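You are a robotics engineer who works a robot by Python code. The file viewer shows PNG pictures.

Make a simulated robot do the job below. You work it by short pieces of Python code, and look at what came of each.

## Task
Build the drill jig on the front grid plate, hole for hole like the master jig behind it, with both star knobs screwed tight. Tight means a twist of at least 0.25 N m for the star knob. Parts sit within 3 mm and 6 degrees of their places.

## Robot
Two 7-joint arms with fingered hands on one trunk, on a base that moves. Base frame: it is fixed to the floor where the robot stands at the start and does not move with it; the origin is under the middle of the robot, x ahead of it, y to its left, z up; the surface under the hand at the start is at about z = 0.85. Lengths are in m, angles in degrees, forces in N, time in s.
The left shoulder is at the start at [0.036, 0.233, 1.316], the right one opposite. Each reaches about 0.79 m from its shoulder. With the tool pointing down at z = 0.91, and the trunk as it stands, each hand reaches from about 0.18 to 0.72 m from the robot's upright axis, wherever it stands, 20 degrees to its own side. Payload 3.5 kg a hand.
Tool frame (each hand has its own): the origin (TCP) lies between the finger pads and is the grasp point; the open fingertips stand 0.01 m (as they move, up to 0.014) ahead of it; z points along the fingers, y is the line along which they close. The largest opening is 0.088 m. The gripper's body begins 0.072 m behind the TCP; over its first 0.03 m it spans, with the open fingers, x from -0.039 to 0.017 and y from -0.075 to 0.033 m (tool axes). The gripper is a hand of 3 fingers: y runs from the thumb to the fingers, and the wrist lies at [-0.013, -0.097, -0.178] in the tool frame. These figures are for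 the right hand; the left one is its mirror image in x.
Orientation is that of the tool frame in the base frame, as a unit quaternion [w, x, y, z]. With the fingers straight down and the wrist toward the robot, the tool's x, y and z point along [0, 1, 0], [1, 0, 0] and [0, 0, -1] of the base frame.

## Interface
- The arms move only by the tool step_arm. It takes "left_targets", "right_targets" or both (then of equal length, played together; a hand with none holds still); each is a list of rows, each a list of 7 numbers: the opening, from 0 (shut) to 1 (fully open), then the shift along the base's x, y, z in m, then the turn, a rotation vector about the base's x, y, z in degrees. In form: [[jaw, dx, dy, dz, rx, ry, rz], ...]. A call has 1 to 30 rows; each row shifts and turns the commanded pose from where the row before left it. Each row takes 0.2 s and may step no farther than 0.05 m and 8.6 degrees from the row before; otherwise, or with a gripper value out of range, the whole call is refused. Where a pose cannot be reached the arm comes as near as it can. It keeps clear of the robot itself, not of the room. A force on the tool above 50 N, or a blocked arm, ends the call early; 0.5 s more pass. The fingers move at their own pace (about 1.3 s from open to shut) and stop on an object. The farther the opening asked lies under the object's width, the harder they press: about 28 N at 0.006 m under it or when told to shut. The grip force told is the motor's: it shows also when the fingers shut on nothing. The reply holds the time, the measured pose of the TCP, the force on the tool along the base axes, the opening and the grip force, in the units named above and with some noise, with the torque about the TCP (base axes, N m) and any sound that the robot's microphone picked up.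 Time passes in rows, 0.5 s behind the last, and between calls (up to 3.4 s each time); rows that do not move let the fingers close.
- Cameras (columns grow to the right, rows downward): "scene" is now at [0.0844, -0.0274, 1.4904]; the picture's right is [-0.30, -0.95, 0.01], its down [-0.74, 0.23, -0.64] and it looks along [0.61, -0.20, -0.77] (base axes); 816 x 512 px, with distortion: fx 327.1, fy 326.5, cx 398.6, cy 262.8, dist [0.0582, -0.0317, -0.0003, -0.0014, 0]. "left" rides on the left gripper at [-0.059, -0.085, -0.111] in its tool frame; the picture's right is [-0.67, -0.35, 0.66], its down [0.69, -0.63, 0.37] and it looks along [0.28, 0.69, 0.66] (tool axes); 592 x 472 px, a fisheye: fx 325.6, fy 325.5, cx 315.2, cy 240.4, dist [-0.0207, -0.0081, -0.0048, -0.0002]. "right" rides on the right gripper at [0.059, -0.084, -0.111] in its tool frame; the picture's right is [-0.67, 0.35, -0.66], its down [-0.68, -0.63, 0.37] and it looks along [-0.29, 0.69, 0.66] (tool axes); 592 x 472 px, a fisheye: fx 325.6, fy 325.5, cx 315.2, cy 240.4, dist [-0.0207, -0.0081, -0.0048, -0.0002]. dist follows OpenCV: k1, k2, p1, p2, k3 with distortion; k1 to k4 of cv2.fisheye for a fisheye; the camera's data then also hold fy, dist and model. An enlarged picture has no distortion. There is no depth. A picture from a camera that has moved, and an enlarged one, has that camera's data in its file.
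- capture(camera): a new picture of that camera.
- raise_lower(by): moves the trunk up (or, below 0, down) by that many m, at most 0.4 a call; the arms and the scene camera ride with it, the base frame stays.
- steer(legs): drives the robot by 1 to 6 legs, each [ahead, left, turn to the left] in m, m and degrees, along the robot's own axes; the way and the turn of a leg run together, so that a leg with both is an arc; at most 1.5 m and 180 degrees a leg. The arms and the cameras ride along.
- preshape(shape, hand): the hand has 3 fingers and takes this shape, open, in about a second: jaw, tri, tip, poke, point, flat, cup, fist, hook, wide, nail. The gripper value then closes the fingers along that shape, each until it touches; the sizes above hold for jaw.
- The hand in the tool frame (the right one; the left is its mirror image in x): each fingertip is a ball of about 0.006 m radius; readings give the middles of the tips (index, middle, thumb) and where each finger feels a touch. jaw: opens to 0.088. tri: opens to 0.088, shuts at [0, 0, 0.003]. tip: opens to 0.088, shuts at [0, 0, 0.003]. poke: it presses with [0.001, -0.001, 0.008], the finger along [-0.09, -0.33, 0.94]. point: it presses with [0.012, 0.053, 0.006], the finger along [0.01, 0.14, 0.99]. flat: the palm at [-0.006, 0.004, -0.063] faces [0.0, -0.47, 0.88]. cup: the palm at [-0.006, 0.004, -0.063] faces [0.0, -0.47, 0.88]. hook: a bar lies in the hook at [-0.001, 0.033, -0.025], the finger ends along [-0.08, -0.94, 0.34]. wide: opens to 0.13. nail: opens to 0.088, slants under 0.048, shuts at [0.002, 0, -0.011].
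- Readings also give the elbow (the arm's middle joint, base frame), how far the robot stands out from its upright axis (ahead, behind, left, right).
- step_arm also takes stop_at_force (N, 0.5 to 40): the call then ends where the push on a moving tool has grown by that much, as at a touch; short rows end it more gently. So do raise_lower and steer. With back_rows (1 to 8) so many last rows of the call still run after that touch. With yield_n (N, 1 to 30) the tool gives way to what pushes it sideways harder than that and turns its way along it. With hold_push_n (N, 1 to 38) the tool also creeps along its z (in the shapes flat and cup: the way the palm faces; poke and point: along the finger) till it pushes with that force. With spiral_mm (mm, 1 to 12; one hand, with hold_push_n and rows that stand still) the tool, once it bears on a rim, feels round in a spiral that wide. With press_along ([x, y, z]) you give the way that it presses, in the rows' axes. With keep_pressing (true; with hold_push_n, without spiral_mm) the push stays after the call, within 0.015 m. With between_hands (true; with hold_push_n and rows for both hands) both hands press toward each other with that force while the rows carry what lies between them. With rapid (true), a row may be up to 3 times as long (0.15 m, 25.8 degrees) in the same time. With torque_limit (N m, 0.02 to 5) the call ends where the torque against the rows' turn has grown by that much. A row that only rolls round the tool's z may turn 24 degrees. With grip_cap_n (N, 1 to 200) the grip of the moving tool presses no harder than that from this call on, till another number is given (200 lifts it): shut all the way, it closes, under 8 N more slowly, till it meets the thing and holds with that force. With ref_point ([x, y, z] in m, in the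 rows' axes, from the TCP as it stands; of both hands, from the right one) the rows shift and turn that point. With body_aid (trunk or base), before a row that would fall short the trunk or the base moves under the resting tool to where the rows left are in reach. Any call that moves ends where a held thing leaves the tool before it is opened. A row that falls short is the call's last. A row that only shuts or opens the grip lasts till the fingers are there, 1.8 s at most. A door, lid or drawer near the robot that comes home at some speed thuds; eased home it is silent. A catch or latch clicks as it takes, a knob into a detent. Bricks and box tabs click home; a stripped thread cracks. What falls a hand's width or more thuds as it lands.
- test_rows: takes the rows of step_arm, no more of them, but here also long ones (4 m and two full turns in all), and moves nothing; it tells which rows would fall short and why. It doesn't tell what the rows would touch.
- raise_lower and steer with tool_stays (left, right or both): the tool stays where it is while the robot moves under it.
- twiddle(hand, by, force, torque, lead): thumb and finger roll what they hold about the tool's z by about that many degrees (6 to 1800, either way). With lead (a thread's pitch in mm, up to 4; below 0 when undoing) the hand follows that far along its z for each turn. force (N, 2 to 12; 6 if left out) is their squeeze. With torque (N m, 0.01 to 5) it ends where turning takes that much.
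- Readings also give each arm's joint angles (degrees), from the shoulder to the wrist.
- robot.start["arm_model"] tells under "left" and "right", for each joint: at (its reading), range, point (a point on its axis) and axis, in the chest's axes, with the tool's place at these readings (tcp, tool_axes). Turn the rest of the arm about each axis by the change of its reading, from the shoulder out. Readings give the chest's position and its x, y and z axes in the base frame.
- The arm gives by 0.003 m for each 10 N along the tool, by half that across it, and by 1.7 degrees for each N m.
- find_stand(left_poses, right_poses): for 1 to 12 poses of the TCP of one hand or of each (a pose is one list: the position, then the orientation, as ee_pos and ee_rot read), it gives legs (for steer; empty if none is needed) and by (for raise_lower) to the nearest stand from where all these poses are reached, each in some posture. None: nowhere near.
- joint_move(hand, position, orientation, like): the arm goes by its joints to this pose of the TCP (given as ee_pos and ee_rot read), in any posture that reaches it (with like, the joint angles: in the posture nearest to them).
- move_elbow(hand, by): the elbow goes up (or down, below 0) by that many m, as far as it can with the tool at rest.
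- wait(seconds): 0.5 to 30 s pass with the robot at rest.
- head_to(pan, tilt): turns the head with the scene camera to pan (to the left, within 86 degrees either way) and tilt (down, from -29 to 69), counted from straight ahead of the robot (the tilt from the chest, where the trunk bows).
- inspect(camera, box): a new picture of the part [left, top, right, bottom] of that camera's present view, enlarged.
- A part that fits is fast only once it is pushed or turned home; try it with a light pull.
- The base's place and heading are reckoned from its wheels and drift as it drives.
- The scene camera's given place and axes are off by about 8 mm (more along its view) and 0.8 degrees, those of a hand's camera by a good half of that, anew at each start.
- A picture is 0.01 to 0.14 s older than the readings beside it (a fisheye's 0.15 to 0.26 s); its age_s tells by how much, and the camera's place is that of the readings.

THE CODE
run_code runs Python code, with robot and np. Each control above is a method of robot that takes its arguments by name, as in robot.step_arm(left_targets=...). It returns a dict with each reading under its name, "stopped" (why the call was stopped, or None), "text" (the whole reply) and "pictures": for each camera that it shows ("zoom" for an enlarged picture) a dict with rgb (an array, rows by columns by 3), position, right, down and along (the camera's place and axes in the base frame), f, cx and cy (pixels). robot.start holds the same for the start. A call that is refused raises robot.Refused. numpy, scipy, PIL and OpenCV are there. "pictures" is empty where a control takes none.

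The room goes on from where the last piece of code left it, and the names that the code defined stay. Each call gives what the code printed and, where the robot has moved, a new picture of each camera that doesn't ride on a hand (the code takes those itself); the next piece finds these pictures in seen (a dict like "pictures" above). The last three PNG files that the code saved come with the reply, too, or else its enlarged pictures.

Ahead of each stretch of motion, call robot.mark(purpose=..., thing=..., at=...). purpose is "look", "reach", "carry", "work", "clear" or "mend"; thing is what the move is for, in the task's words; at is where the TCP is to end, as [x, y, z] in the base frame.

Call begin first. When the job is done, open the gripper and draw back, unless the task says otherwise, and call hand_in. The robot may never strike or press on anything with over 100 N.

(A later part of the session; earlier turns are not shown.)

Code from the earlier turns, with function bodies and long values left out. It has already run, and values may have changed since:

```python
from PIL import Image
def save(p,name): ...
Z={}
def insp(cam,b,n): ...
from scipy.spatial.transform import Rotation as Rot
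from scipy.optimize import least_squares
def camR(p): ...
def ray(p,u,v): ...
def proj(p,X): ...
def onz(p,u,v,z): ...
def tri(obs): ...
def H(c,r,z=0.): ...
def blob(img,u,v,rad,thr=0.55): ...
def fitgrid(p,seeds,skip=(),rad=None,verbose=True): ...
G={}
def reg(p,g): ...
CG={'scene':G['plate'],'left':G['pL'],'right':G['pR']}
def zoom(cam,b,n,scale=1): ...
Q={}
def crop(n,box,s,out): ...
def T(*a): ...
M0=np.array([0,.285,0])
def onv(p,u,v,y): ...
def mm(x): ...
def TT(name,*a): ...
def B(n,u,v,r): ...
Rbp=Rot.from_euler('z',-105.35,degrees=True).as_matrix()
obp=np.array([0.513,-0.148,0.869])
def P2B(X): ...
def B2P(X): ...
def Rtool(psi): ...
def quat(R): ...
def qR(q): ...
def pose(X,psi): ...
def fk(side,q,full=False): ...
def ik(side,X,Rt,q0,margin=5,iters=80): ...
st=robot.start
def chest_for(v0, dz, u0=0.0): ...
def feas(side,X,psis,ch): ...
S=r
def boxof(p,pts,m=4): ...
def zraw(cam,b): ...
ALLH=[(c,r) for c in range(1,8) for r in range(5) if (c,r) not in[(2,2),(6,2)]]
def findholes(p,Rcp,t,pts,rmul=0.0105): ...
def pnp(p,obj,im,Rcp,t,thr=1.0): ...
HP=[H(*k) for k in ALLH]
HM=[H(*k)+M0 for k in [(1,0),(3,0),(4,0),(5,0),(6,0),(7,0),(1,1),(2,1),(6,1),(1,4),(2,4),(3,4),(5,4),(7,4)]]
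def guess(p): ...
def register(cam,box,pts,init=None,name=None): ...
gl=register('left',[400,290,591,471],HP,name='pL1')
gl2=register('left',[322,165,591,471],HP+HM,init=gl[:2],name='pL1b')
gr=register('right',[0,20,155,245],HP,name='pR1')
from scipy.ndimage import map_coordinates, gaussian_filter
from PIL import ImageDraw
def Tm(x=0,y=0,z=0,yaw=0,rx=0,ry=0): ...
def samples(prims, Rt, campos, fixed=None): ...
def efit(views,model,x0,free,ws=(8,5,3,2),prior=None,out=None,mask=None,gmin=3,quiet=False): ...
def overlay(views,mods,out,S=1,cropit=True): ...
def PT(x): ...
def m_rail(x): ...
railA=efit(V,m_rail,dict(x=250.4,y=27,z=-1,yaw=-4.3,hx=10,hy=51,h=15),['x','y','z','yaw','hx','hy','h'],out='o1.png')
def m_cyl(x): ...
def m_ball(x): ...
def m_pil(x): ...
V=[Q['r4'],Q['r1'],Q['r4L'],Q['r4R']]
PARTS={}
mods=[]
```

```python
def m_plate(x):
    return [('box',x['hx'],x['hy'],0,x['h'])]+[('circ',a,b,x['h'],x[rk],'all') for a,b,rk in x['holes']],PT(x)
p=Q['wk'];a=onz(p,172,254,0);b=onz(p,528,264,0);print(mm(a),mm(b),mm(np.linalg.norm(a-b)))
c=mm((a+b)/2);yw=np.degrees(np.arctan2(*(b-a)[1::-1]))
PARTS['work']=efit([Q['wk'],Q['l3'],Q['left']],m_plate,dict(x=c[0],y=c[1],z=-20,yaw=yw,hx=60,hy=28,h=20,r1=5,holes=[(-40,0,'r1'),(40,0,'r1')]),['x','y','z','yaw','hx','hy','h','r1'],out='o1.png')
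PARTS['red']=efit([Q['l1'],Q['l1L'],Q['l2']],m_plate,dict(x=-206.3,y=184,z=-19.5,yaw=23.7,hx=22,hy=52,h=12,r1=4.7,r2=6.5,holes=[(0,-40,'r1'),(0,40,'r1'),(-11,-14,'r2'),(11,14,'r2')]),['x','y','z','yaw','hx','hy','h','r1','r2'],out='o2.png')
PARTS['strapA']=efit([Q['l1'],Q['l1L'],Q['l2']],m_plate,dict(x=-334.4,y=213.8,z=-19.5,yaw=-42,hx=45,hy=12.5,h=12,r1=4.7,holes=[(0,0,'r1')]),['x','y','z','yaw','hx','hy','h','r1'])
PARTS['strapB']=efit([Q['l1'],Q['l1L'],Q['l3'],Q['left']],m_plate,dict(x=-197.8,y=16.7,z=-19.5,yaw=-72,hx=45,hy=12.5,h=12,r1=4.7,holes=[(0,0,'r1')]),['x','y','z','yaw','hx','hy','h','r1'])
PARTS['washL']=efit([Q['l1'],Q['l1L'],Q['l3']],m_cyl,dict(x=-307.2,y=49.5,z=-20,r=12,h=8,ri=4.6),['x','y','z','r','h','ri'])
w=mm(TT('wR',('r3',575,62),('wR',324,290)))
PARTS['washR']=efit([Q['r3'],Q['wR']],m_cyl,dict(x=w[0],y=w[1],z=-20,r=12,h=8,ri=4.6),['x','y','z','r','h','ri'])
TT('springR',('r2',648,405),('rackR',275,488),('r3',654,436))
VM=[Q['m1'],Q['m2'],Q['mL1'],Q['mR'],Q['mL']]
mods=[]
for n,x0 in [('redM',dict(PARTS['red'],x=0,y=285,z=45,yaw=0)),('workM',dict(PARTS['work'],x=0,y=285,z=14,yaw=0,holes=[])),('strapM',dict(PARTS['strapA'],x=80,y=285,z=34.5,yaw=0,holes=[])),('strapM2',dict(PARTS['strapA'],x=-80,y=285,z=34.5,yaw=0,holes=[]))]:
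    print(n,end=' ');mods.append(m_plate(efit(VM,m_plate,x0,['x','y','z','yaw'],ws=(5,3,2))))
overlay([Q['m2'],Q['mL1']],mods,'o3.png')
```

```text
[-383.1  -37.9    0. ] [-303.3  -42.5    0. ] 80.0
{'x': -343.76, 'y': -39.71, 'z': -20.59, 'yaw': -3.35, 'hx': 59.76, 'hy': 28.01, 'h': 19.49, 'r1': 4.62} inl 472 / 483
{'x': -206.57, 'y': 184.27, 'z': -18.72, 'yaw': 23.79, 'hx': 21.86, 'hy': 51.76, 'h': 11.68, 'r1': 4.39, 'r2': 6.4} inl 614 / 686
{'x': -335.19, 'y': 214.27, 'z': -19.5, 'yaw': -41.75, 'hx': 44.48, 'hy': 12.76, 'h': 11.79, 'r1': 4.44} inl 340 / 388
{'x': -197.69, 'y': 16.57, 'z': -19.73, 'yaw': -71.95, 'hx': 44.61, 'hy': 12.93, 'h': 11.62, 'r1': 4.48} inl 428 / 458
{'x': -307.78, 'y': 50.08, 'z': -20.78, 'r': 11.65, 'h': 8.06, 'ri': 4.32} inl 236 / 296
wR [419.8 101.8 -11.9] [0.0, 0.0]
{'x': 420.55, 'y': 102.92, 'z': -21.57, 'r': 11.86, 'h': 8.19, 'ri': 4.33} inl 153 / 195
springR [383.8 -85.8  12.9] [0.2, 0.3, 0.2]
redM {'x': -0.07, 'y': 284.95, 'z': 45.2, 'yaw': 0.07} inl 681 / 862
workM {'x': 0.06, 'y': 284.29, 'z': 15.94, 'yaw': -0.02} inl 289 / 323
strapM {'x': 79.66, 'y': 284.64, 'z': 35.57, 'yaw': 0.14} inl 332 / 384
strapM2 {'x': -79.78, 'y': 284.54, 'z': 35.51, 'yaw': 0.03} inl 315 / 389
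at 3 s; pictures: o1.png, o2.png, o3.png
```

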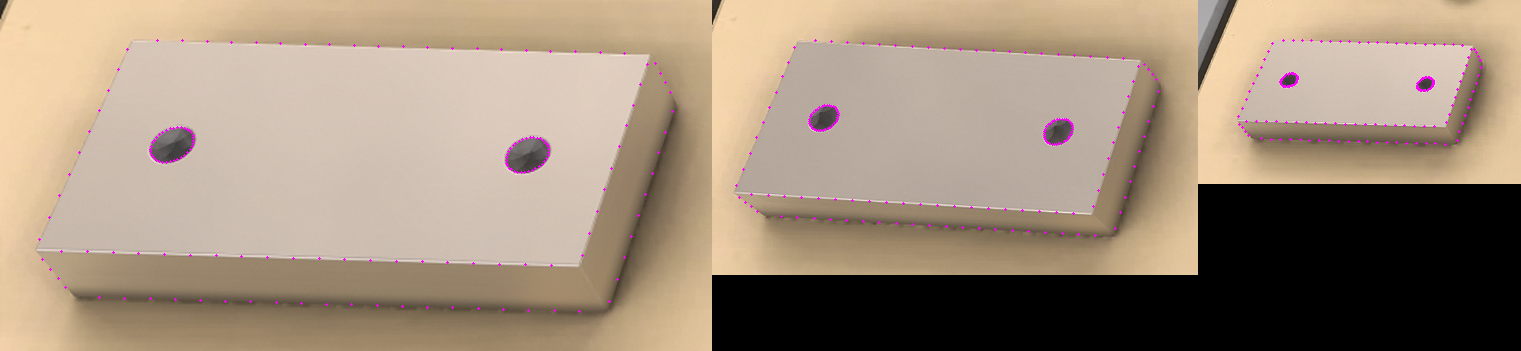

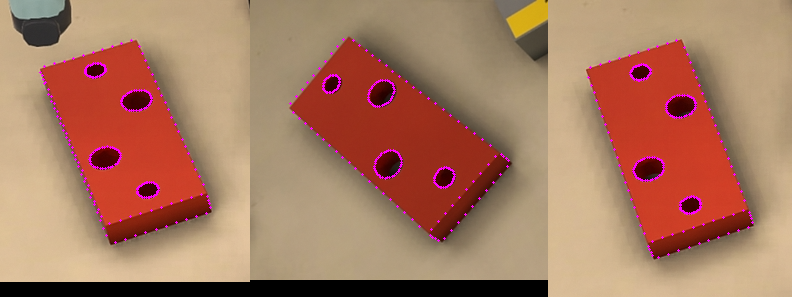

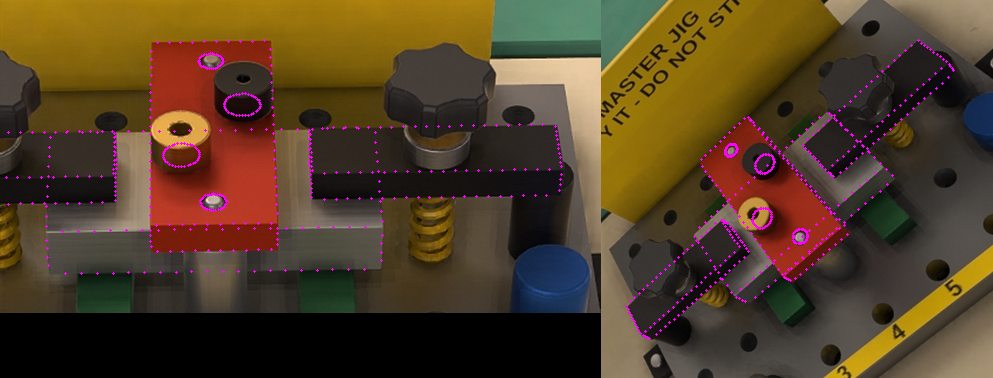

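```python
def tips(r,sd):
    R=qR(r[sd+'_ee_rot']);return np.array(r[sd+'_ee_pos'])+np.array(r[sd+'_fingertips'])@R.T
tiles=[]
for sd,bs in [('right',[[300,205,380,285],[215,365,295,445]]),('left',[[250,200,330,280],[335,365,415,445]])]:
    for b in bs:
        p=zraw(sd,b);im=Image.fromarray(p['rgb']);d=ImageDraw.Draw(im)
        for X in tips(S,sd):
            P,_,_=samples([('ball',0,0,0,6)],(np.eye(3),X),p['position'])
            for a,c in proj(p,P): d.ellipse([a-1.5,c-1.5,a+1.5,c+1.5],fill=(255,0,255))
        tiles.append(im.resize((400,400)))
o=Image.new('RGB',(1600,400))
for i,t in enumerate(tiles):o.paste(t,(400*i,0))
o.save('o1.png')
for i in range(5):
    r=robot.capture(camera='right');print(r['pictures']['right']['position'],r['pictures']['right']['along'],r.get('right_ee_pos'),r.keys() if i==0 else '')
```

```text
[ 0.3076 -0.3589  1.1645] [ 0.5912 -0.4598 -0.6627] None dict_keys(['stopped', 'text', 'taken', 'pictures'])
[ 0.3076 -0.3589  1.1645] [ 0.5912 -0.4598 -0.6627] None 
[ 0.3076 -0.3589  1.1645] [ 0.5912 -0.4598 -0.6627] None 
[ 0.3076 -0.3589  1.1645] [ 0.5912 -0.4598 -0.6627] None 
[ 0.3076 -0.3589  1.1645] [ 0.5912 -0.4598 -0.6627] None
at 3 s; pictures: o1.png
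```

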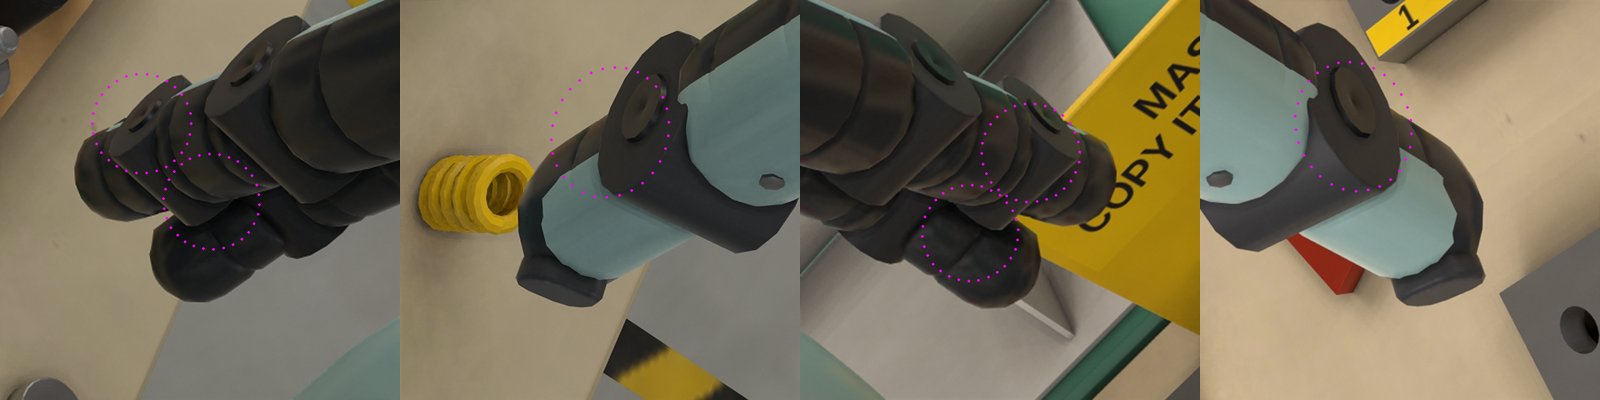

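```python
for sd in['left','right']:
    p=Z[sd+'1'];R=qR(S[sd+'_ee_rot']);print(R.T@(p['position']-S[sd+'_ee_pos']),R.T@p['along'])
    p=Z[sd+'0'];R=qR(st[sd+'_ee_rot']);print(R.T@(p['position']-st[sd+'_ee_pos']),R.T@p['along'])
zoom('scene',[575,220,690,325],'hR');zoom('right',[300,205,380,285],'f1');zoom('right',[215,365,295,445],'f2')
```

```text
[-0.0594 -0.0846 -0.1098] [0.2839 0.6949 0.6607]
[-0.0585 -0.0857 -0.1091] [0.2865 0.6972 0.6572]
[ 0.0573 -0.083  -0.1119] [-0.2856  0.6938  0.6613]
[ 0.0597 -0.0842 -0.1116] [-0.2856  0.6946  0.6603]
hR (510, 816, 3) 1606.8 [ 0.5204 -0.1435 -0.8418]
f1 (592, 592, 3) 2208.4 [ 0.5912 -0.4598 -0.6627]
f2 (592, 592, 3) 1617.9 [ 0.5912 -0.4598 -0.6627]
at 3 s; pictures: hR.png, f1.png, f2.png
```

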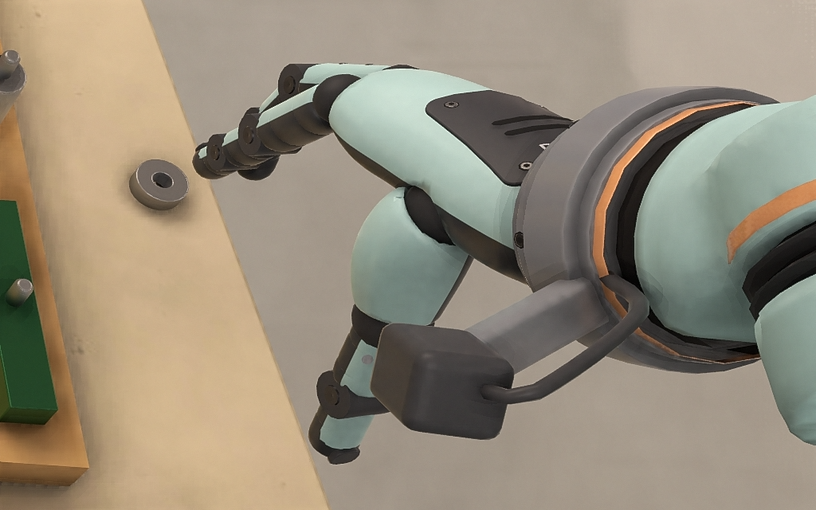

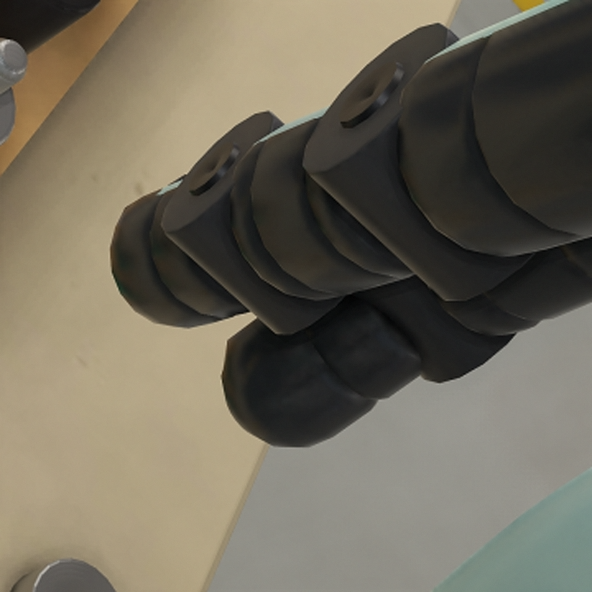

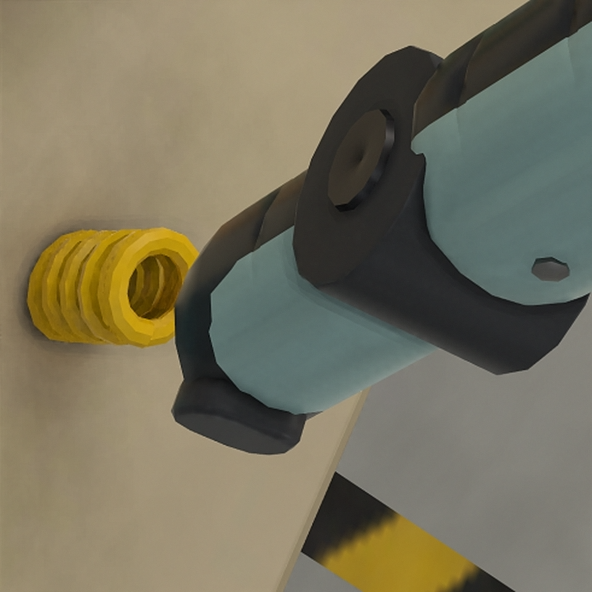

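```python
MOUNT={}
for sd,sg in[('right',1),('left',-1)]:
    Rs=[qR(r[sd+'_ee_rot']).T@camR(Z[sd+k]) for r,k in[(st,'0'),(S,'1')]]
    MOUNT[sd]=(Rot.from_matrix(Rs).mean().as_matrix(),np.array([sg*.059,-.084,-.111]));print(MOUNT[sd][0].T)
def tool_from_cam(sd,p):
    Rm,tm=MOUNT[sd];R=camR(p)@Rm.T;return R,np.array(p['position'])-R@tm
Rt,tt=tool_from_cam('right',Q['f1']);print('tool in plate',mm(tt))
for n,a in [('index',[('f1',180,255),('hR',210,160)]),('middle',[('f1',293,378),('hR',258,163)]),('thumb',[('f2',255,335),('hR',332,432)]),('thumb nail',[('f2',235,430),('hR',344,457)]),('thumb joint',[('f2',358,160),('hR',327,393)]),('index dip',[('f1',214,170),('hR',214,153)]),('index pip',[('f1',372,93),('hR',246,130)])]:
    X,e=T(*a);print(n,mm(Rt.T@(X-tt)),e)
```

```text
[[-0.6699  0.3485 -0.6556]
 [-0.6853 -0.6299  0.3655]
 [-0.2856  0.6941  0.6608]]
[[-0.6694 -0.3474  0.6566]
 [ 0.686  -0.6284  0.3668]
 [ 0.2852  0.696   0.659 ]]
tool in plate [319.8 -60.4 182.8]
index [ 4.8 43.6  5.4] [np.float64(0.2), np.float64(0.2)]
middle [-8.4 40.4  2.6] [np.float64(0.2), np.float64(0.2)]
thumb [  6.7 -61.6  -8. ] [np.float64(0.9), np.float64(0.9)]
thumb nail [ -0.6 -64.8   1.9] [np.float64(0.4), np.float64(0.4)]
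thumb joint [  8.2 -51.9 -13.6] [np.float64(0.8), np.float64(0.8)]
index dip [12.6 36.5 -9.3] [np.float64(0.4), np.float64(0.4)]
index pip [ 13.2  32.4 -27.8] [np.float64(0.1), np.float64(0.1)]
at 3 s; pictures: none, as the robot has not moved
```

```python
from scipy.spatial.transform import Slerp
DT={'left':(np.eye(3),np.zeros(3)),'right':(np.eye(3),np.zeros(3))}   # true camera = nominal camera * DT
JAW={'left':1.,'right':1.}
def cur(sd):
    p=robot.capture(camera=sd)['pictures'][sd];return tool_from_cam(sd,p)
def curP(sd):
    R,t=cur(sd);return Rbp.T@R,B2P(t)*1000
def rounded(pts,rad):
    pts=[np.array(p,float) for p in pts];out=[pts[0]]
    for i in range(1,len(pts)-1):
        a,b,c=pts[i-1:i+2];la=np.linalg.norm(b-a);lc=np.linalg.norm(c-b)
        ra=min(rad,la*(.5 if i>1 else .55));rc=min(rad*1.5,lc*(.5 if i<len(pts)-2 else .55))
        A=b+(a-b)*ra/max(la,1e-9);C=b+(c-b)*rc/max(lc,1e-9)
        for s in np.linspace(0,1,15): out.append((1-s)**2*A+2*s*(1-s)*b+s*s*C)
    out.append(pts[-1]);return np.array(out)
def plan(sd,wps,R1=None,jaw=None,rad=40,rot=(0,1),jw=(0,1),vmax=42,N=None,start=None,wmax=8.0):
    # wps: plate frame, mm. R1: end orientation (plate frame) or psi
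    R0,p0=start or curP(sd)
    if R1 is None: R1=R0
    elif np.isscalar(R1): R1=Rtool(R1)
    C=rounded([p0]+list(wps),rad);L=np.r_[0,np.cumsum(np.linalg.norm(np.diff(C,axis=0),axis=1))]+np.arange(len(C))*1e-9
    rv=Rot.from_matrix(R1@R0.T).as_rotvec();j0=JAW[sd];j1=j0 if jaw is None else jaw
    def gen(n):
        t=np.linspace(0,1,n+1);s=0.75*(t*t*(3-2*t))+0.25*t
        P=np.stack([np.interp(s*L[-1],L,C[:,k]) for k in range(3)],1)
        ta,tb=[np.interp(x,s,t) for x in rot];f=np.clip((t-ta)/(tb-ta),0,1);f=.5*f+.5*f*f*(3-2*f)
        g=np.clip((s-jw[0])/(jw[1]-jw[0]),0,1)
        dP=np.diff(P,axis=0);df=np.diff(f)
        rows=[[float(j0+(j1-j0)*g[i+1]),*(Rbp@dP[i]/1000),*np.degrees(Rbp@rv*df[i])] for i in range(n)]
        return [[float(x) for x in r] for r in rows],np.linalg.norm(dP,axis=1).max(),np.degrees(np.linalg.norm(rv))*df.max()
    if N: return gen(N)[0]
    for n in range(2,61):
        rows,a,b=gen(n)
        if a<=vmax and b<=wmax: return rows
def brief(r,sds=('right','left')):
    print('t',r.get('clock'),'stopped:',r['stopped'])
    for sd in sds:
        R=Rbp.T@qR(r[sd+'_ee_rot']);psi=np.degrees(np.arctan2(-R[0,1],R[1,1]))
        print(sd,mm(B2P(r[sd+'_ee_pos'])),'psi %.1f'%psi,'F',np.round(Rbp.T@np.array(r[sd+'_ft_force']),1),'T',np.round(Rbp.T@np.array(r[sd+'_ft_torque']),2),'open',r[sd+'_opening'],'grip',r[sd+'_finger_force'],'q',r[sd+'_joint angles'])
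    known=('clock','left_e','right_e','left_f','right_f','left_o','right_o','left_s','right_s','left_j','right_j','trunk t','robot x','stands','chest','head pan')
    for l in r['text'].split('\n'):
        if not l.startswith(known): print('  |',l)
def go(right=None,left=None,**kw):
    global S
    a={}
    if right is not None:a['right_targets']=right
    if left is not None:a['left_targets']=left
    S=robot.step_arm(**a,**kw)
    if right is not None:JAW['right']=right[-1][0]
    if left is not None:JAW['left']=left[-1][0]
    brief(S,[s for s,x in(('right',right),('left',left)) if x is not None]);return S
def mark(purpose,thing,X): robot.mark(purpose=purpose,thing=thing,at=[round(float(x),4) for x in P2B(np.array(X)/1000)])
def test(right=None,left=None):
    a={}
    if right is not None:a['right_targets']=right
    if left is not None:a['left_targets']=left
    t=robot.test_rows(**a)['text'];ok=t.startswith('every row')
    if not ok: print(t)
    return ok
Rbp=Rot.from_euler('z',-105.42,degrees=True).as_matrix(); obp=np.array([0.518,-0.148,0.870])
def along(x,dx,dy,z):
    a=np.radians(x['yaw']);return np.array([x['x']+dx*np.cos(a)-dy*np.sin(a),x['y']+dx*np.sin(a)+dy*np.cos(a),z])
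gA=along(railA,0,25,160)
rr=plan('right',[gA],85.8,jaw=.55);n=len(rr)
ll=plan('left',[[PARTS['work']['x'],PARTS['work']['y'],170]],-3.35,N=n);print(n,np.abs(np.array(ll)[:,1:4]).max())
if test(rr,ll):
    mark('reach','green rail',gA-[0,0,100]);go(rr,ll)
    S=robot.raise_lower(by=-0.1);brief(S);print(S['chest position'],S['chest axes'])
```

```text
14 0.03698723024210029
t 7.2 stopped: None
right [249.5  50.6 161.4] psi 85.7 F [-0.   0.4  0.3] T [-0.02 -0.05 -0.01] open 0.0492 grip 0.0 q [39.6, 60.1, -35.1, 94.4, 125.9, -87.4, -31.5]
left [-345.6  -38.3  175.3] psi -3.4 F [0.3 0.6 0.3] T [-0.02  0.04  0.03] open 0.0876 grip 0.1 q [67.9, 105.2, -94.5, 136.9, 49.1, -44.7, 85.6]
  | left joints allow a turn about the tool's z of: [10.0, -60.0]
  | right joints allow a turn about the tool's z of: [140.0, -210.0]
t 9.0 stopped: None
right [250.8  51.4  63.2] psi 85.7 F [-0.7 -0.3 -0.9] T [0.02 0.03 0.02] open 0.0492 grip 0.1 q [41.3, 66.3, -35.6, 101.0, 126.8, -82.5, -31.3]
left [-346.1  -39.    73.5] psi -3.4 F [ 0.7 -0.5 -0.1] T [ 0.02 -0.   -0.02] open 0.0876 grip 0.2 q [42.5, 110.7, -65.5, 141.1, 48.0, -43.7, 87.6]
[0.1373, -0.0465, 1.1905] [[0.9587, -0.2674, -0.0964], [0.2687, 0.9632, 0.0], [0.0929, -0.0259, 0.9953]]
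at 9 s; pictures: scene
```

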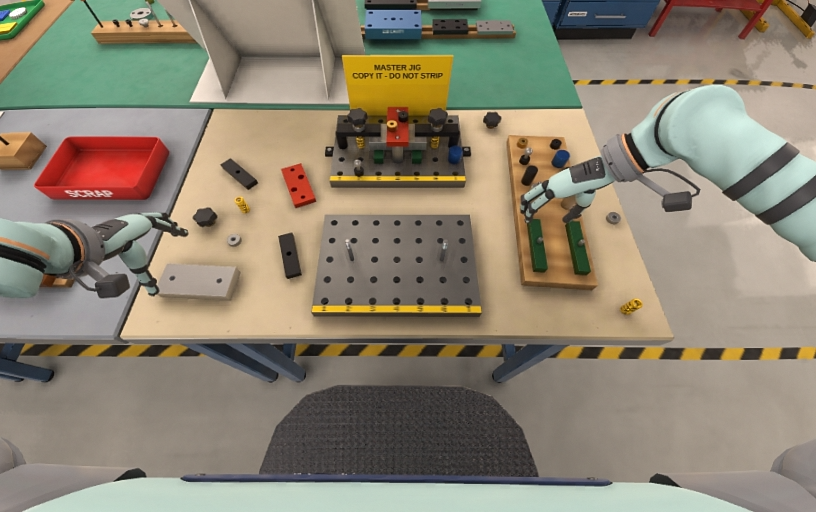

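```python
for sd in['right','left']: print(sd,curP(sd)[1])
def truecam(sd,p):
    dR,dt=DT[sd];R=camR(p);return R@dR,np.array(p['position'])+R@dt
def guess2(sd,p):
    R,t=truecam(sd,p);return R.T@Rbp,R.T@(obp-t)
SCN=[None]
def scene_reg(pts=None,name='plateN'):
    p=robot.capture(camera='scene')['pictures']['scene']
    if SCN[0] is None:
        p1=Z['plate1'];Rcp,t=G['plate1'][:2];SCN[0]=(camR(p1)@Rcp,p1['position']+camR(p1)@t)
    Rs,os_=SCN[0];Rc=camR(p);init=(Rc.T@Rs,Rc.T@(os_-p['position']))
    b=boxof(reg(p,init),[[-.135,-.095,0],[.135,-.095,0],[-.135,.37,0],[.135,.37,0]],2)
    g=register('scene',b,pts or HP+HM,init=init,name=name)
    if g: CG['scene']=g;SCN[0]=(Rc@g[0],p['position']+Rc@g[1]);Q['sceneN']=reg(p,g);Q[name]=reg(g[2],g)
    return g
scene_reg()
for c in ['left','right']:
    Z[c+'2']=robot.capture(camera=c)['pictures'][c];save(Z[c+'2'],c+'2.png')
```

```text
right [251.7222  50.9957  61.423 ]
left [-345.6879  -38.6938   74.1763]
scene 40 of 40 rms 0.05 origin [ 0.5239 -0.1507  0.8592] rpy [   0.0055   -0.2762 -105.8384]
at 9 s; pictures: left2.png, right2.png
```

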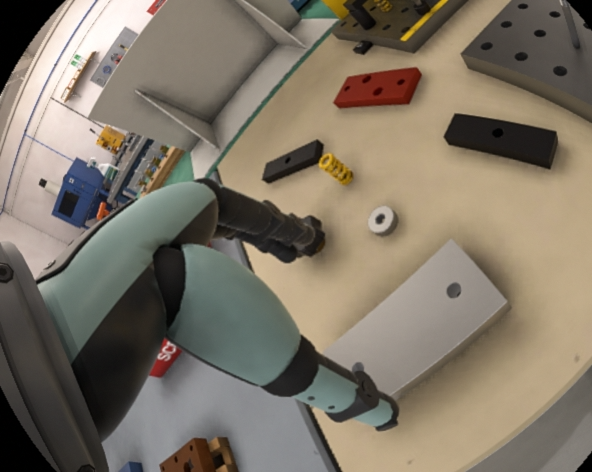

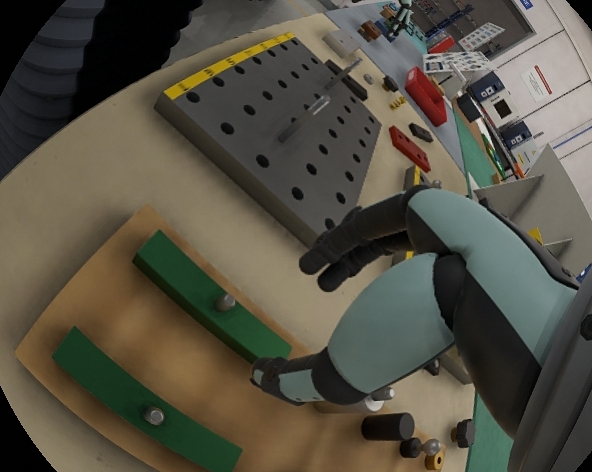

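```python
DT['right']=(np.eye(3),MOUNT['right'][0].T@np.array([0,.006,0]))
def hand_reg(sd,pts=None,name=None,box=None,init=None):
    p=robot.capture(camera=sd)['pictures'][sd];init=init or guess2(sd,p);q=reg(p,init);pts=pts or HP
    if box is None:
        uv=proj(q,np.array(pts));rr=np.hypot(uv[:,0]-p['cx'],uv[:,1]-p['cy'])
        k=(uv[:,0]>5)&(uv[:,0]<587)&(uv[:,1]>5)&(uv[:,1]<467)&(rr<300);uv=uv[k]
        box=[max(0,uv[:,0].min()-12),max(0,uv[:,1].min()-12),min(591,uv[:,0].max()+12),min(471,uv[:,1].max()+12)]
    g=register(sd,box,pts,init=init,name=name or 'hreg')
    if g: CG[sd]=g;Q[sd+'N']=reg(p,g);Q[name or 'hreg']=reg(g[2],g)
    return g
g=hand_reg('right',name='pR2')
OBS={'right':[gr,g],'left':[gl2]}
g2=hand_reg('left',name='pL2',pts=HP+HM)
save(Z['pR2'],'pR2.png');save(Z['pL2'],'pL2.png')
```

```text
right 27 of 27 rms 0.02 origin [ 0.518  -0.1561  0.8677] rpy [   0.1894   -0.5142 -105.4656]
left 22 of 22 rms 0.11 origin [ 0.5118 -0.1461  0.8732] rpy [  -0.2307    0.2153 -105.4041]
at 9 s; pictures: pR2.png, pL2.png
```

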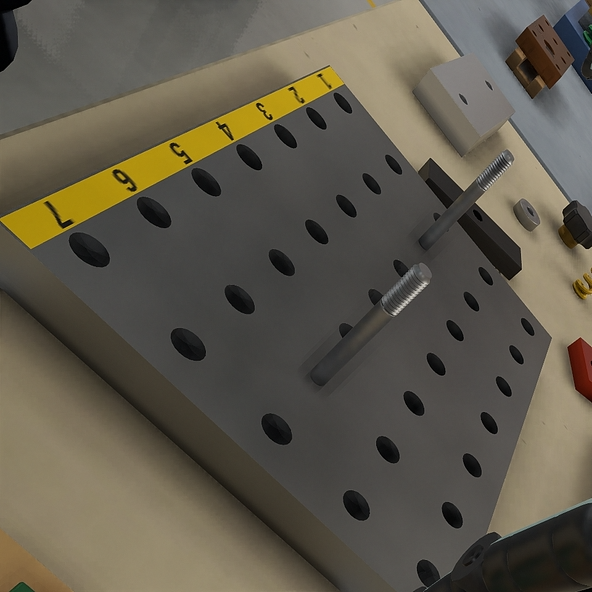

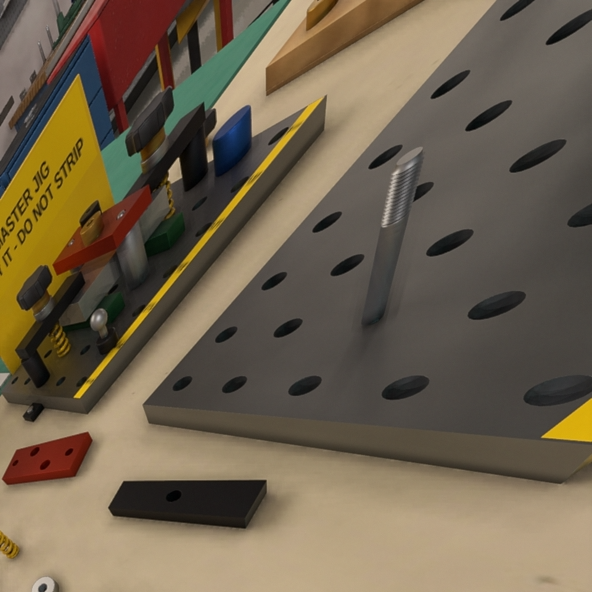

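```python
OBS['left'].append(g2)
def calib(verbose=True):
    global Rbp,obp
    def unpack(x):
        return Rot.from_euler('z',x[3],degrees=True).as_matrix(),x[:3]/1000,{'right':(Rot.from_rotvec(np.radians(x[4:7])).as_matrix(),x[7:10]/1000),'left':(Rot.from_rotvec(np.radians(x[10:13])).as_matrix(),x[13:16]/1000)}
    def res(x,raw=False):
        R,o,D=unpack(x);r=[];L=[]
        for sd in OBS:
            for Rcp,t,p in OBS[sd]:
                Rn=camR(p);Rc=Rn@D[sd][0];c=p['position']+Rn@D[sd][1]
                Rc2=R@Rcp.T;c2=o+R@(-Rcp.T@t)
                a=R.T@(c-c2)*1000;b=R.T@np.degrees(Rot.from_matrix(Rc@Rc2.T).as_rotvec());r+=[a/0.8,b/0.12];L.append((sd,np.round(a,1),np.round(b,2)))
        r+=[x[4:7]/.5,x[7:10]/5,x[10:13]/.5,x[13:16]/5,[(x[2]-870)/3]]
        return L if raw else np.concatenate(r)
    so=least_squares(res,np.r_[obp*1000,-105.4,np.zeros(12)]);Rbp,obp,D=unpack(so.x);DT.update(D)
    if verbose:
        print('plate',so.x[:4],'sd',np.sqrt(np.diag(np.linalg.inv(so.jac.T@so.jac)))[:4])
        for sd in D: print(sd,'offset in tool',mm(MOUNT[sd][0]@D[sd][1]),'rot',np.degrees(MOUNT[sd][0]@Rot.from_matrix(D[sd][0]).as_rotvec()))
        for l in res(so.x,True)[-12:]: print(l)
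calib()
def toolP(sd):
    # tool pose in the plate frame from the hand camera's registration
    Rcp,t=CG[sd][:2];dR,dt=DT[sd];Rn=Rcp.T@dR.T;c=-Rcp.T@t-Rn@dt;Rm,tm=MOUNT[sd];R=Rn@Rm.T;return R,(c-R@tm)*1000
for sd in['right','left']: print(sd,toolP(sd)[1],curP(sd)[1])
def zat(cam,pts,n,m=6,minw=0):
    b=boxof(Q[cam+'N'],np.array(pts)/1000,m);r=robot.inspect(camera=cam,box=b);p=r['pictures']['zoom'];Z[n]=p;Q[n]=reg(p,CG[cam]);return Q[n]
def cube(c,hx,hy=None,z0=0,z1=0):
    hy=hy or hx;return [[c[0]+a*hx,c[1]+b*hy,c[2]+z] for a in(-1,1) for b in(-1,1) for z in(z0,z1)]
def showtips(sd,cams,out,r=None):
    R,t=toolP(sd);tp=t+np.array((r or S)[sd+'_fingertips'])@R.T*1000
    vs=[zat(c,cube(t,45,45,-12,25),'t'+c) for c in cams]
    overlay(vs,[([('ball',0,0,0,6)],(np.eye(3),X/1000)) for X in tp],out,cropit=False)
showtips('right',['scene','right'],'o1.png');showtips('left',['scene','left'],'o2.png')
```

```text
plate [ 522.2009 -149.87    870.8202 -105.5811] sd [0.952  0.8467 2.2934 0.146 ]
right offset in tool [-2.1  5.6 -0.1] rot [-0.498   0.244   0.1306]
left offset in tool [ 2.4 10.5  2.5] rot [-0.1765 -0.3506  0.1781]
('right', array([-0.2,  0. ,  0.2]), array([-0.03, -0.03,  0.02]))
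('right', array([ 0.2,  0.2, -0.2]), array([-0.02,  0.  , -0.01]))
('left', array([ 1.6,  0.3, -1.4]), array([0.06, 0.17, 0.01]))
('left', array([-1.6, -0.5,  1.5]), array([-0.08, -0.14, -0.  ]))
right [250.7003  47.0187  60.7756] [250.9049  47.1544  60.6028]
left [-344.9452  -43.5393   72.0854] [-346.2506  -44.2144   73.3561]
at 9 s; pictures: o1.png, o2.png
```

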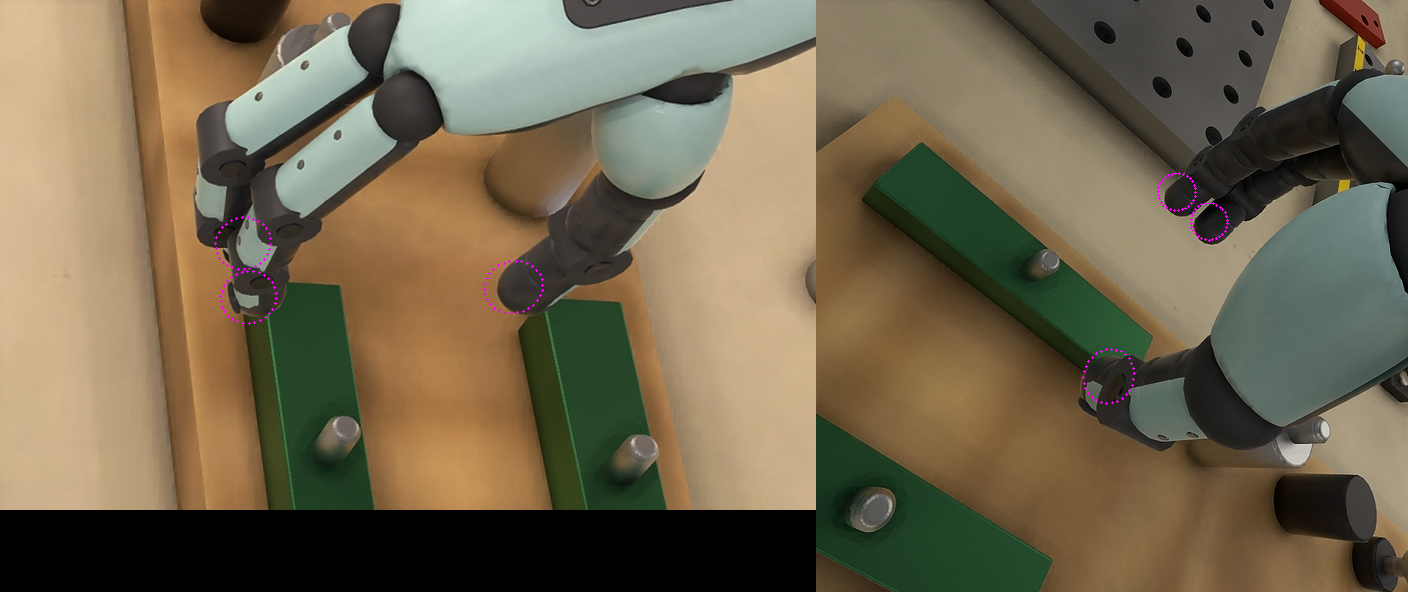

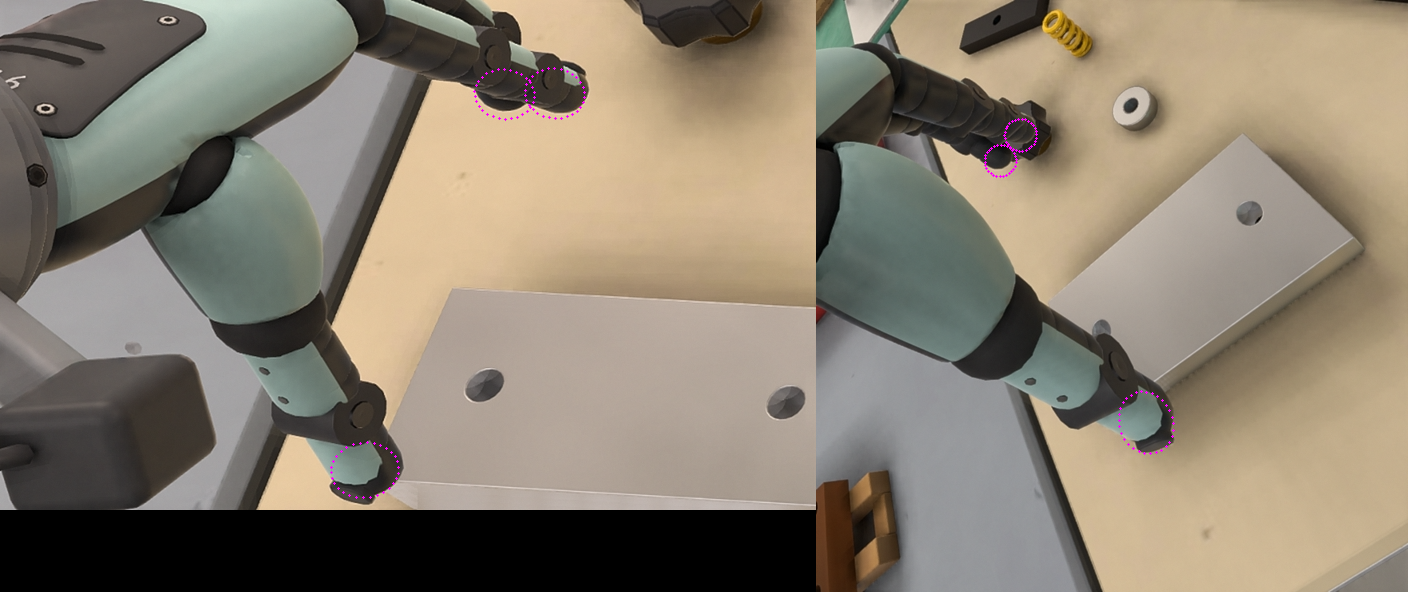

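```python
def fit_tips(sd,out,r=None):
    R,t=toolP(sd);tl=np.array((r or S)[sd+'_fingertips'])*1000;tp=t+tl@R.T
    vs=[zat('scene',cube(t,45,45,-12,12),'ts'),zat(sd,cube(tp[:2].mean(0),14,14,-10,10),'th'),zat(sd,cube(tp[2],10,10,-10,10),'th2')]
    mods=[];res=[]
    for i in range(3):
        ax=R@np.array([0,-.35 if i<2 else .35,1.]);ax/=np.linalg.norm(ax)
        m=lambda x:([('ball',0,0,0,x['r'])],PT(x))
        msk=lambda v,P,uv:(lambda d:(d@ax)>0.1*np.linalg.norm(d,axis=1))(P-P.mean(0))
        x=efit([vs[0],vs[1 if i<2 else 2]],m,dict(x=tp[i,0],y=tp[i,1],z=tp[i,2],r=5.7 if i<2 else 6.5),['x','y','z','r'],ws=(20,12,6,3),prior=dict(r=.15,x=2,y=2,z=2),mask=msk,quiet=True,gmin=10)
        d=R.T@(np.array([x['x'],x['y'],x['z']])-tp[i]);print(sd,i,np.round(d,1),round(x['r'],2));mods.append(m(x))
    overlay(vs,mods,out)
fit_tips('right','o1.png');fit_tips('left','o2.png')
```

```text
right 0 [-1.6 -2.3 -2. ] 5.71
right 1 [-0.8 -1.5 -1. ] 5.95
right 2 [ 0.2 -2.6 -1.3] 6.32
left 0 [-2.4  0.1 -2.7] 5.83
left 1 [-2.1  0.  -3.7] 5.69
left 2 [-0.3  1.  -0.8] 6.5
at 9 s; pictures: o1.png, o2.png
```

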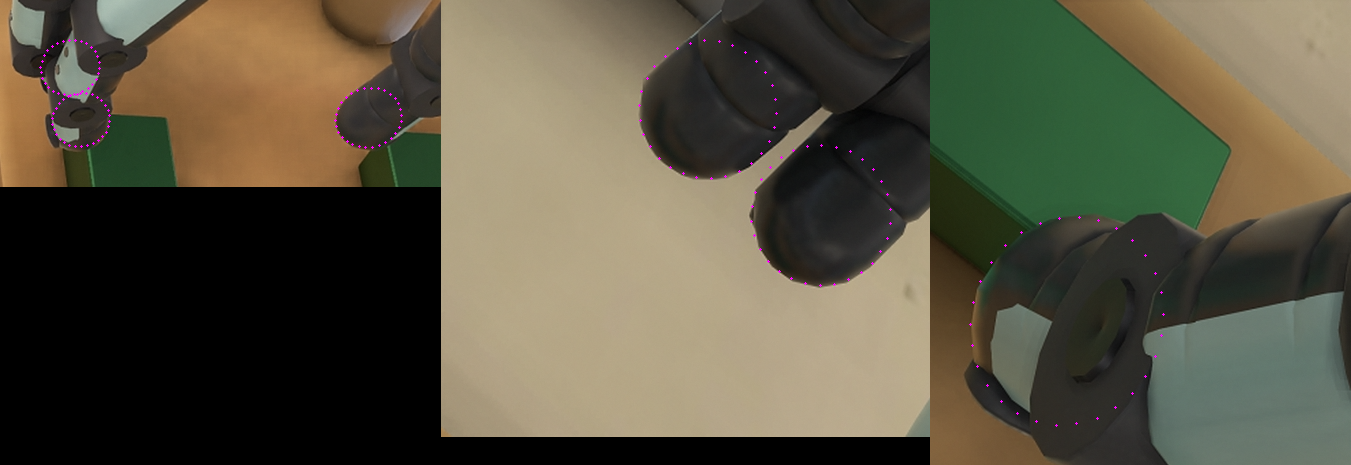

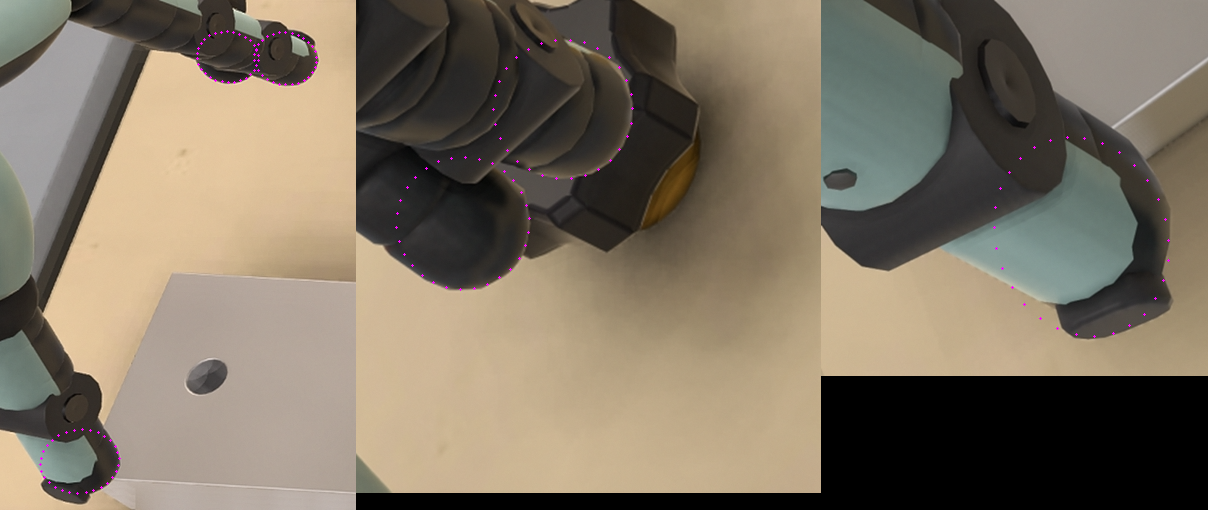

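```python
TIPP={'right':np.array([-1.4,7.7,1.3]),'left':np.array([4.0,10.1,4.9])}
import types
_src=calib
def calib(verbose=True):
    global Rbp,obp
    def unpack(x):
        return Rot.from_euler('z',x[3],degrees=True).as_matrix(),x[:3]/1000,{'right':(Rot.from_rotvec(np.radians(x[4:7])).as_matrix(),x[7:10]/1000),'left':(Rot.from_rotvec(np.radians(x[10:13])).as_matrix(),x[13:16]/1000)}
    def res(x,raw=False):
        R,o,D=unpack(x);r=[];L=[]
        for sd in OBS:
            for Rcp,t,p in OBS[sd]:
                Rn=camR(p);Rc=Rn@D[sd][0];c=p['position']+Rn@D[sd][1]
                Rc2=R@Rcp.T;c2=o+R@(-Rcp.T@t)
                a=R.T@(c-c2)*1000;b=R.T@np.degrees(Rot.from_matrix(Rc@Rc2.T).as_rotvec());r+=[a/1.2,b/0.12];L.append((sd,np.round(a,1),np.round(b,2)))
            r.append((MOUNT[sd][0]@D[sd][1]*1000-TIPP[sd])/.5)
        r+=[x[4:7]/.5,x[10:13]/.5]
        return L if raw else np.concatenate(r)
    so=least_squares(res,np.r_[obp*1000,-105.4,np.zeros(12)]);Rbp,obp,D=unpack(so.x);DT.update(D)
    if verbose:
        print('plate',so.x[:4])
        for sd in D: print(sd,'offset in tool',mm(MOUNT[sd][0]@D[sd][1]),'rot',np.degrees(MOUNT[sd][0]@Rot.from_matrix(D[sd][0]).as_rotvec()))
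        for l in res(so.x,True)[-14:]: print(l)
calib()
print(toolP('right')[1],curP('right')[1])
g=along(railA,0,25,11)
rr=plan('right',[g],85.8,start=toolP('right'),vmax=16,jaw=.45)
mark('reach','green rail',g);go(rr)
gg=hand_reg('right');print(toolP('right')[1],g)
def close(sd,cap,j=0.):
    r=go(**{sd:[[j,0,0,0,0,0,0]]},grip_cap_n=cap);print(r[sd+'_fingertips'],[l for l in r['text'].split('\n') if 'touch' in l]);return r
close('right',25)
scene_reg();hand_reg('right')
save(zat('right',cube([railA['x'],railA['y'],0],25,60,0,30),'a'),'a.png');save(zat('scene',cube([railA['x'],railA['y'],0],45,70,0,60),'b'),'b.png')
```

```text
plate [ 522.6871 -148.4432  868.9716 -105.4944]
right offset in tool [-1.5  7.4  1.4] rot [-0.4978  0.2444  0.0464]
left offset in tool [ 4.  10.2  4.8] rot [-0.1767 -0.3505  0.0938]
('right', array([0.5, 1.4, 0.5]), array([-0.03, -0.03,  0.02]))
('right', array([-0.2, -0.9,  0.2]), array([-0.02,  0.  , -0.02]))
('left', array([ 1.6, -0.1, -1.8]), array([0.06, 0.17, 0.01]))
('left', array([-1.8, -0.4,  1.1]), array([-0.08, -0.14, -0.  ]))
[252.6873  47.5914  62.251 ] [252.4808  46.6874  62.4514]
t 10.5 stopped: None
right [250.6  51.4  12.3] psi 85.7 F [ 0.   0.3 -0.2] T [ 0.02 -0.01  0.01] open 0.0397 grip 0.1 q [38.5, 61.2, -37.4, 95.6, 121.7, -80.4, -36.5]
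  | right joints allow a turn about the tool's z of: [140.0, -210.0]
right 27 of 27 rms 0.03 origin [ 0.52   -0.1563  0.8671] rpy [   0.2501   -0.6765 -105.3785]
[252.7784  52.0713  11.5658] [252.5191  52.7989  11.    ]
t 11.8 stopped: None
right [250.3  51.6  11.9] psi 85.7 F [ 1.  -0.6  1.3] T [-0.03 -0.02  0.01] open 0.0137 grip 24.8 q [38.5, 61.1, -37.4, 95.5, 121.7, -80.4, -36.5]
  | left_mean force: [-0.04, 0.24, -0.2]
  | right_mean force: [0.36, 0.32, 0.75]
  | right_touch: [[0.0052, 0.009, 0.0028], [-0.0093, 0.0089, 0.0051], [0.0001, -0.0105, 0.0037]]
  | right joints allow a turn about the tool's z of: [140.0, -210.0]
[[0.0049, 0.0132, 0.0029], [-0.0086, 0.0128, 0.0037], [-0.0002, -0.0152, 0.0028]] ['right_touch: [[0.0052, 0.009, 0.0028], [-0.0093, 0.0089, 0.0051], [0.0001, -0.0105, 0.0037]]']
scene 41 of 41 rms 0.07 origin [ 0.524  -0.1509  0.8591] rpy [  -0.0073   -0.2763 -105.8442]
right 27 of 27 rms 0.02 origin [ 0.5199 -0.1572  0.8661] rpy [   0.1768   -0.6769 -105.3662]
at 12 s; pictures: scene, a.png, b.png
```

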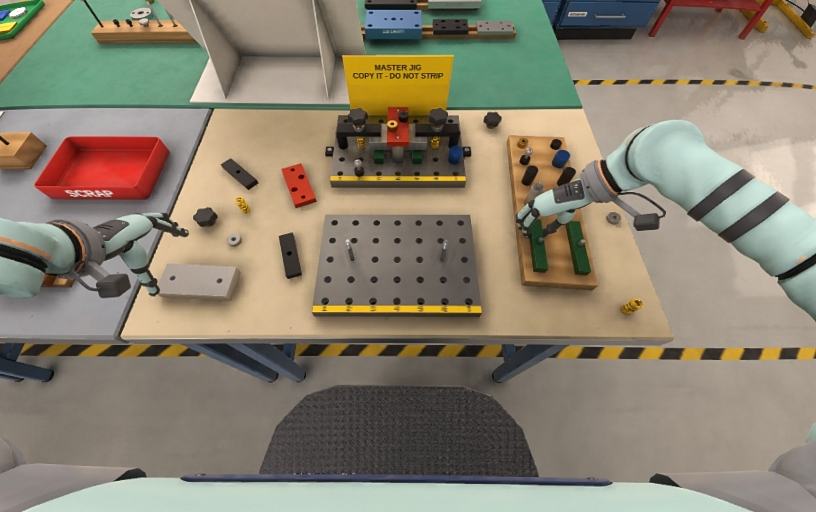

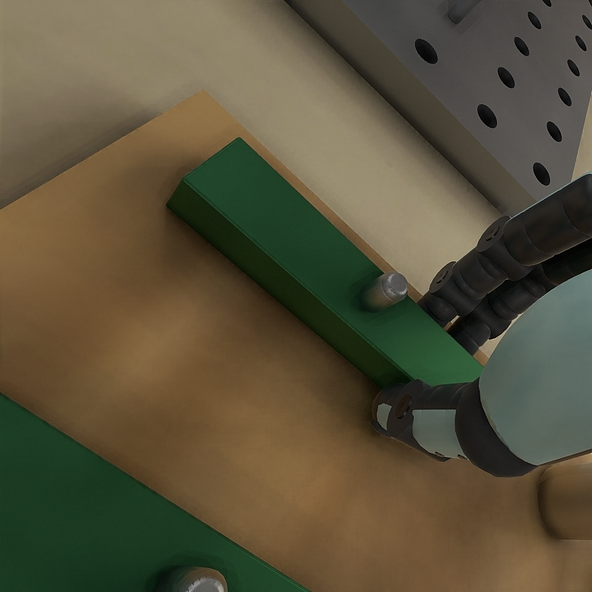

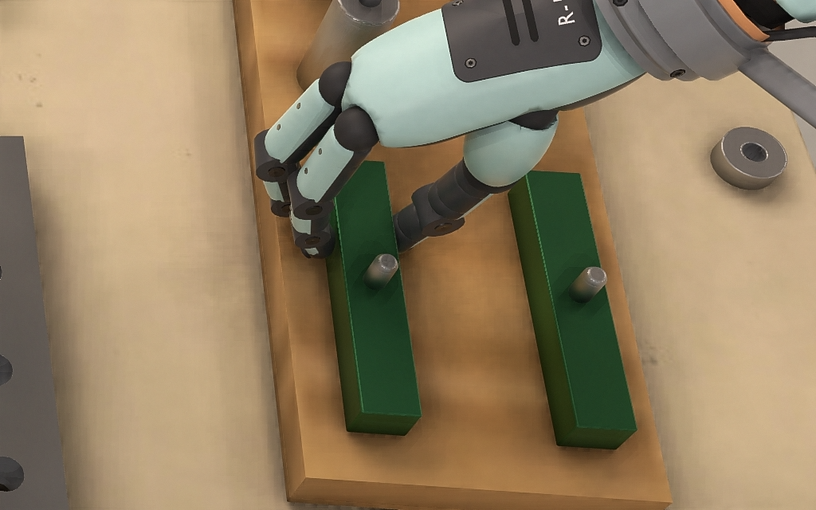

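```python
OBS['right'].append(CG['right'])
R0,p0=toolP('right')
tgt=np.array([-40,25,39.])+(p0-g)*[1,1,0]
rr=plan('right',[p0+[0,0,100],[-40,25,111],tgt],90,start=(R0,p0),rad=55,rot=(.15,.8),vmax=40);print(len(rr))
if test(rr):
    mark('carry','green rail',[-40,25,11]);go(rr)
scene_reg();hand_reg('right');print(toolP('right')[1],curP('right')[1])
save(zat('right',cube([-40,0,0],25,60,0,55),'a'),'a.png');save(zat('scene',cube([-40,0,0],55,70,0,70),'b'),'b.png')
```

```text
15
t 15.4 stopped: None
right [-42.6  23.   37. ] psi 90.2 F [-0.6 -0.5 -0.5] T [ 0.01 -0.02 -0.02] open 0.0122 grip 25.1 q [61.6, 29.0, -57.6, 96.6, 96.3, -74.5, -0.5]
  | right_touch: [[0.0048, 0.0102, 0.0028], [-0.0078, 0.0098, 0.0023], [0.0015, -0.0105, 0.0017]]
  | right joints allow a turn about the tool's z of: [110.0, -230.0]
scene 29 of 29 rms 0.05 origin [ 0.5239 -0.1507  0.8592] rpy [  -0.0074   -0.2801 -105.8395]
right 16 of 16 rms 0.09 origin [ 0.5194 -0.1551  0.8698] rpy [   0.3276   -0.4966 -105.2578]
[-41.1988  24.4555  37.0004] [-42.7081  23.7126  36.6231]
at 15 s; pictures: scene, a.png, b.png
```

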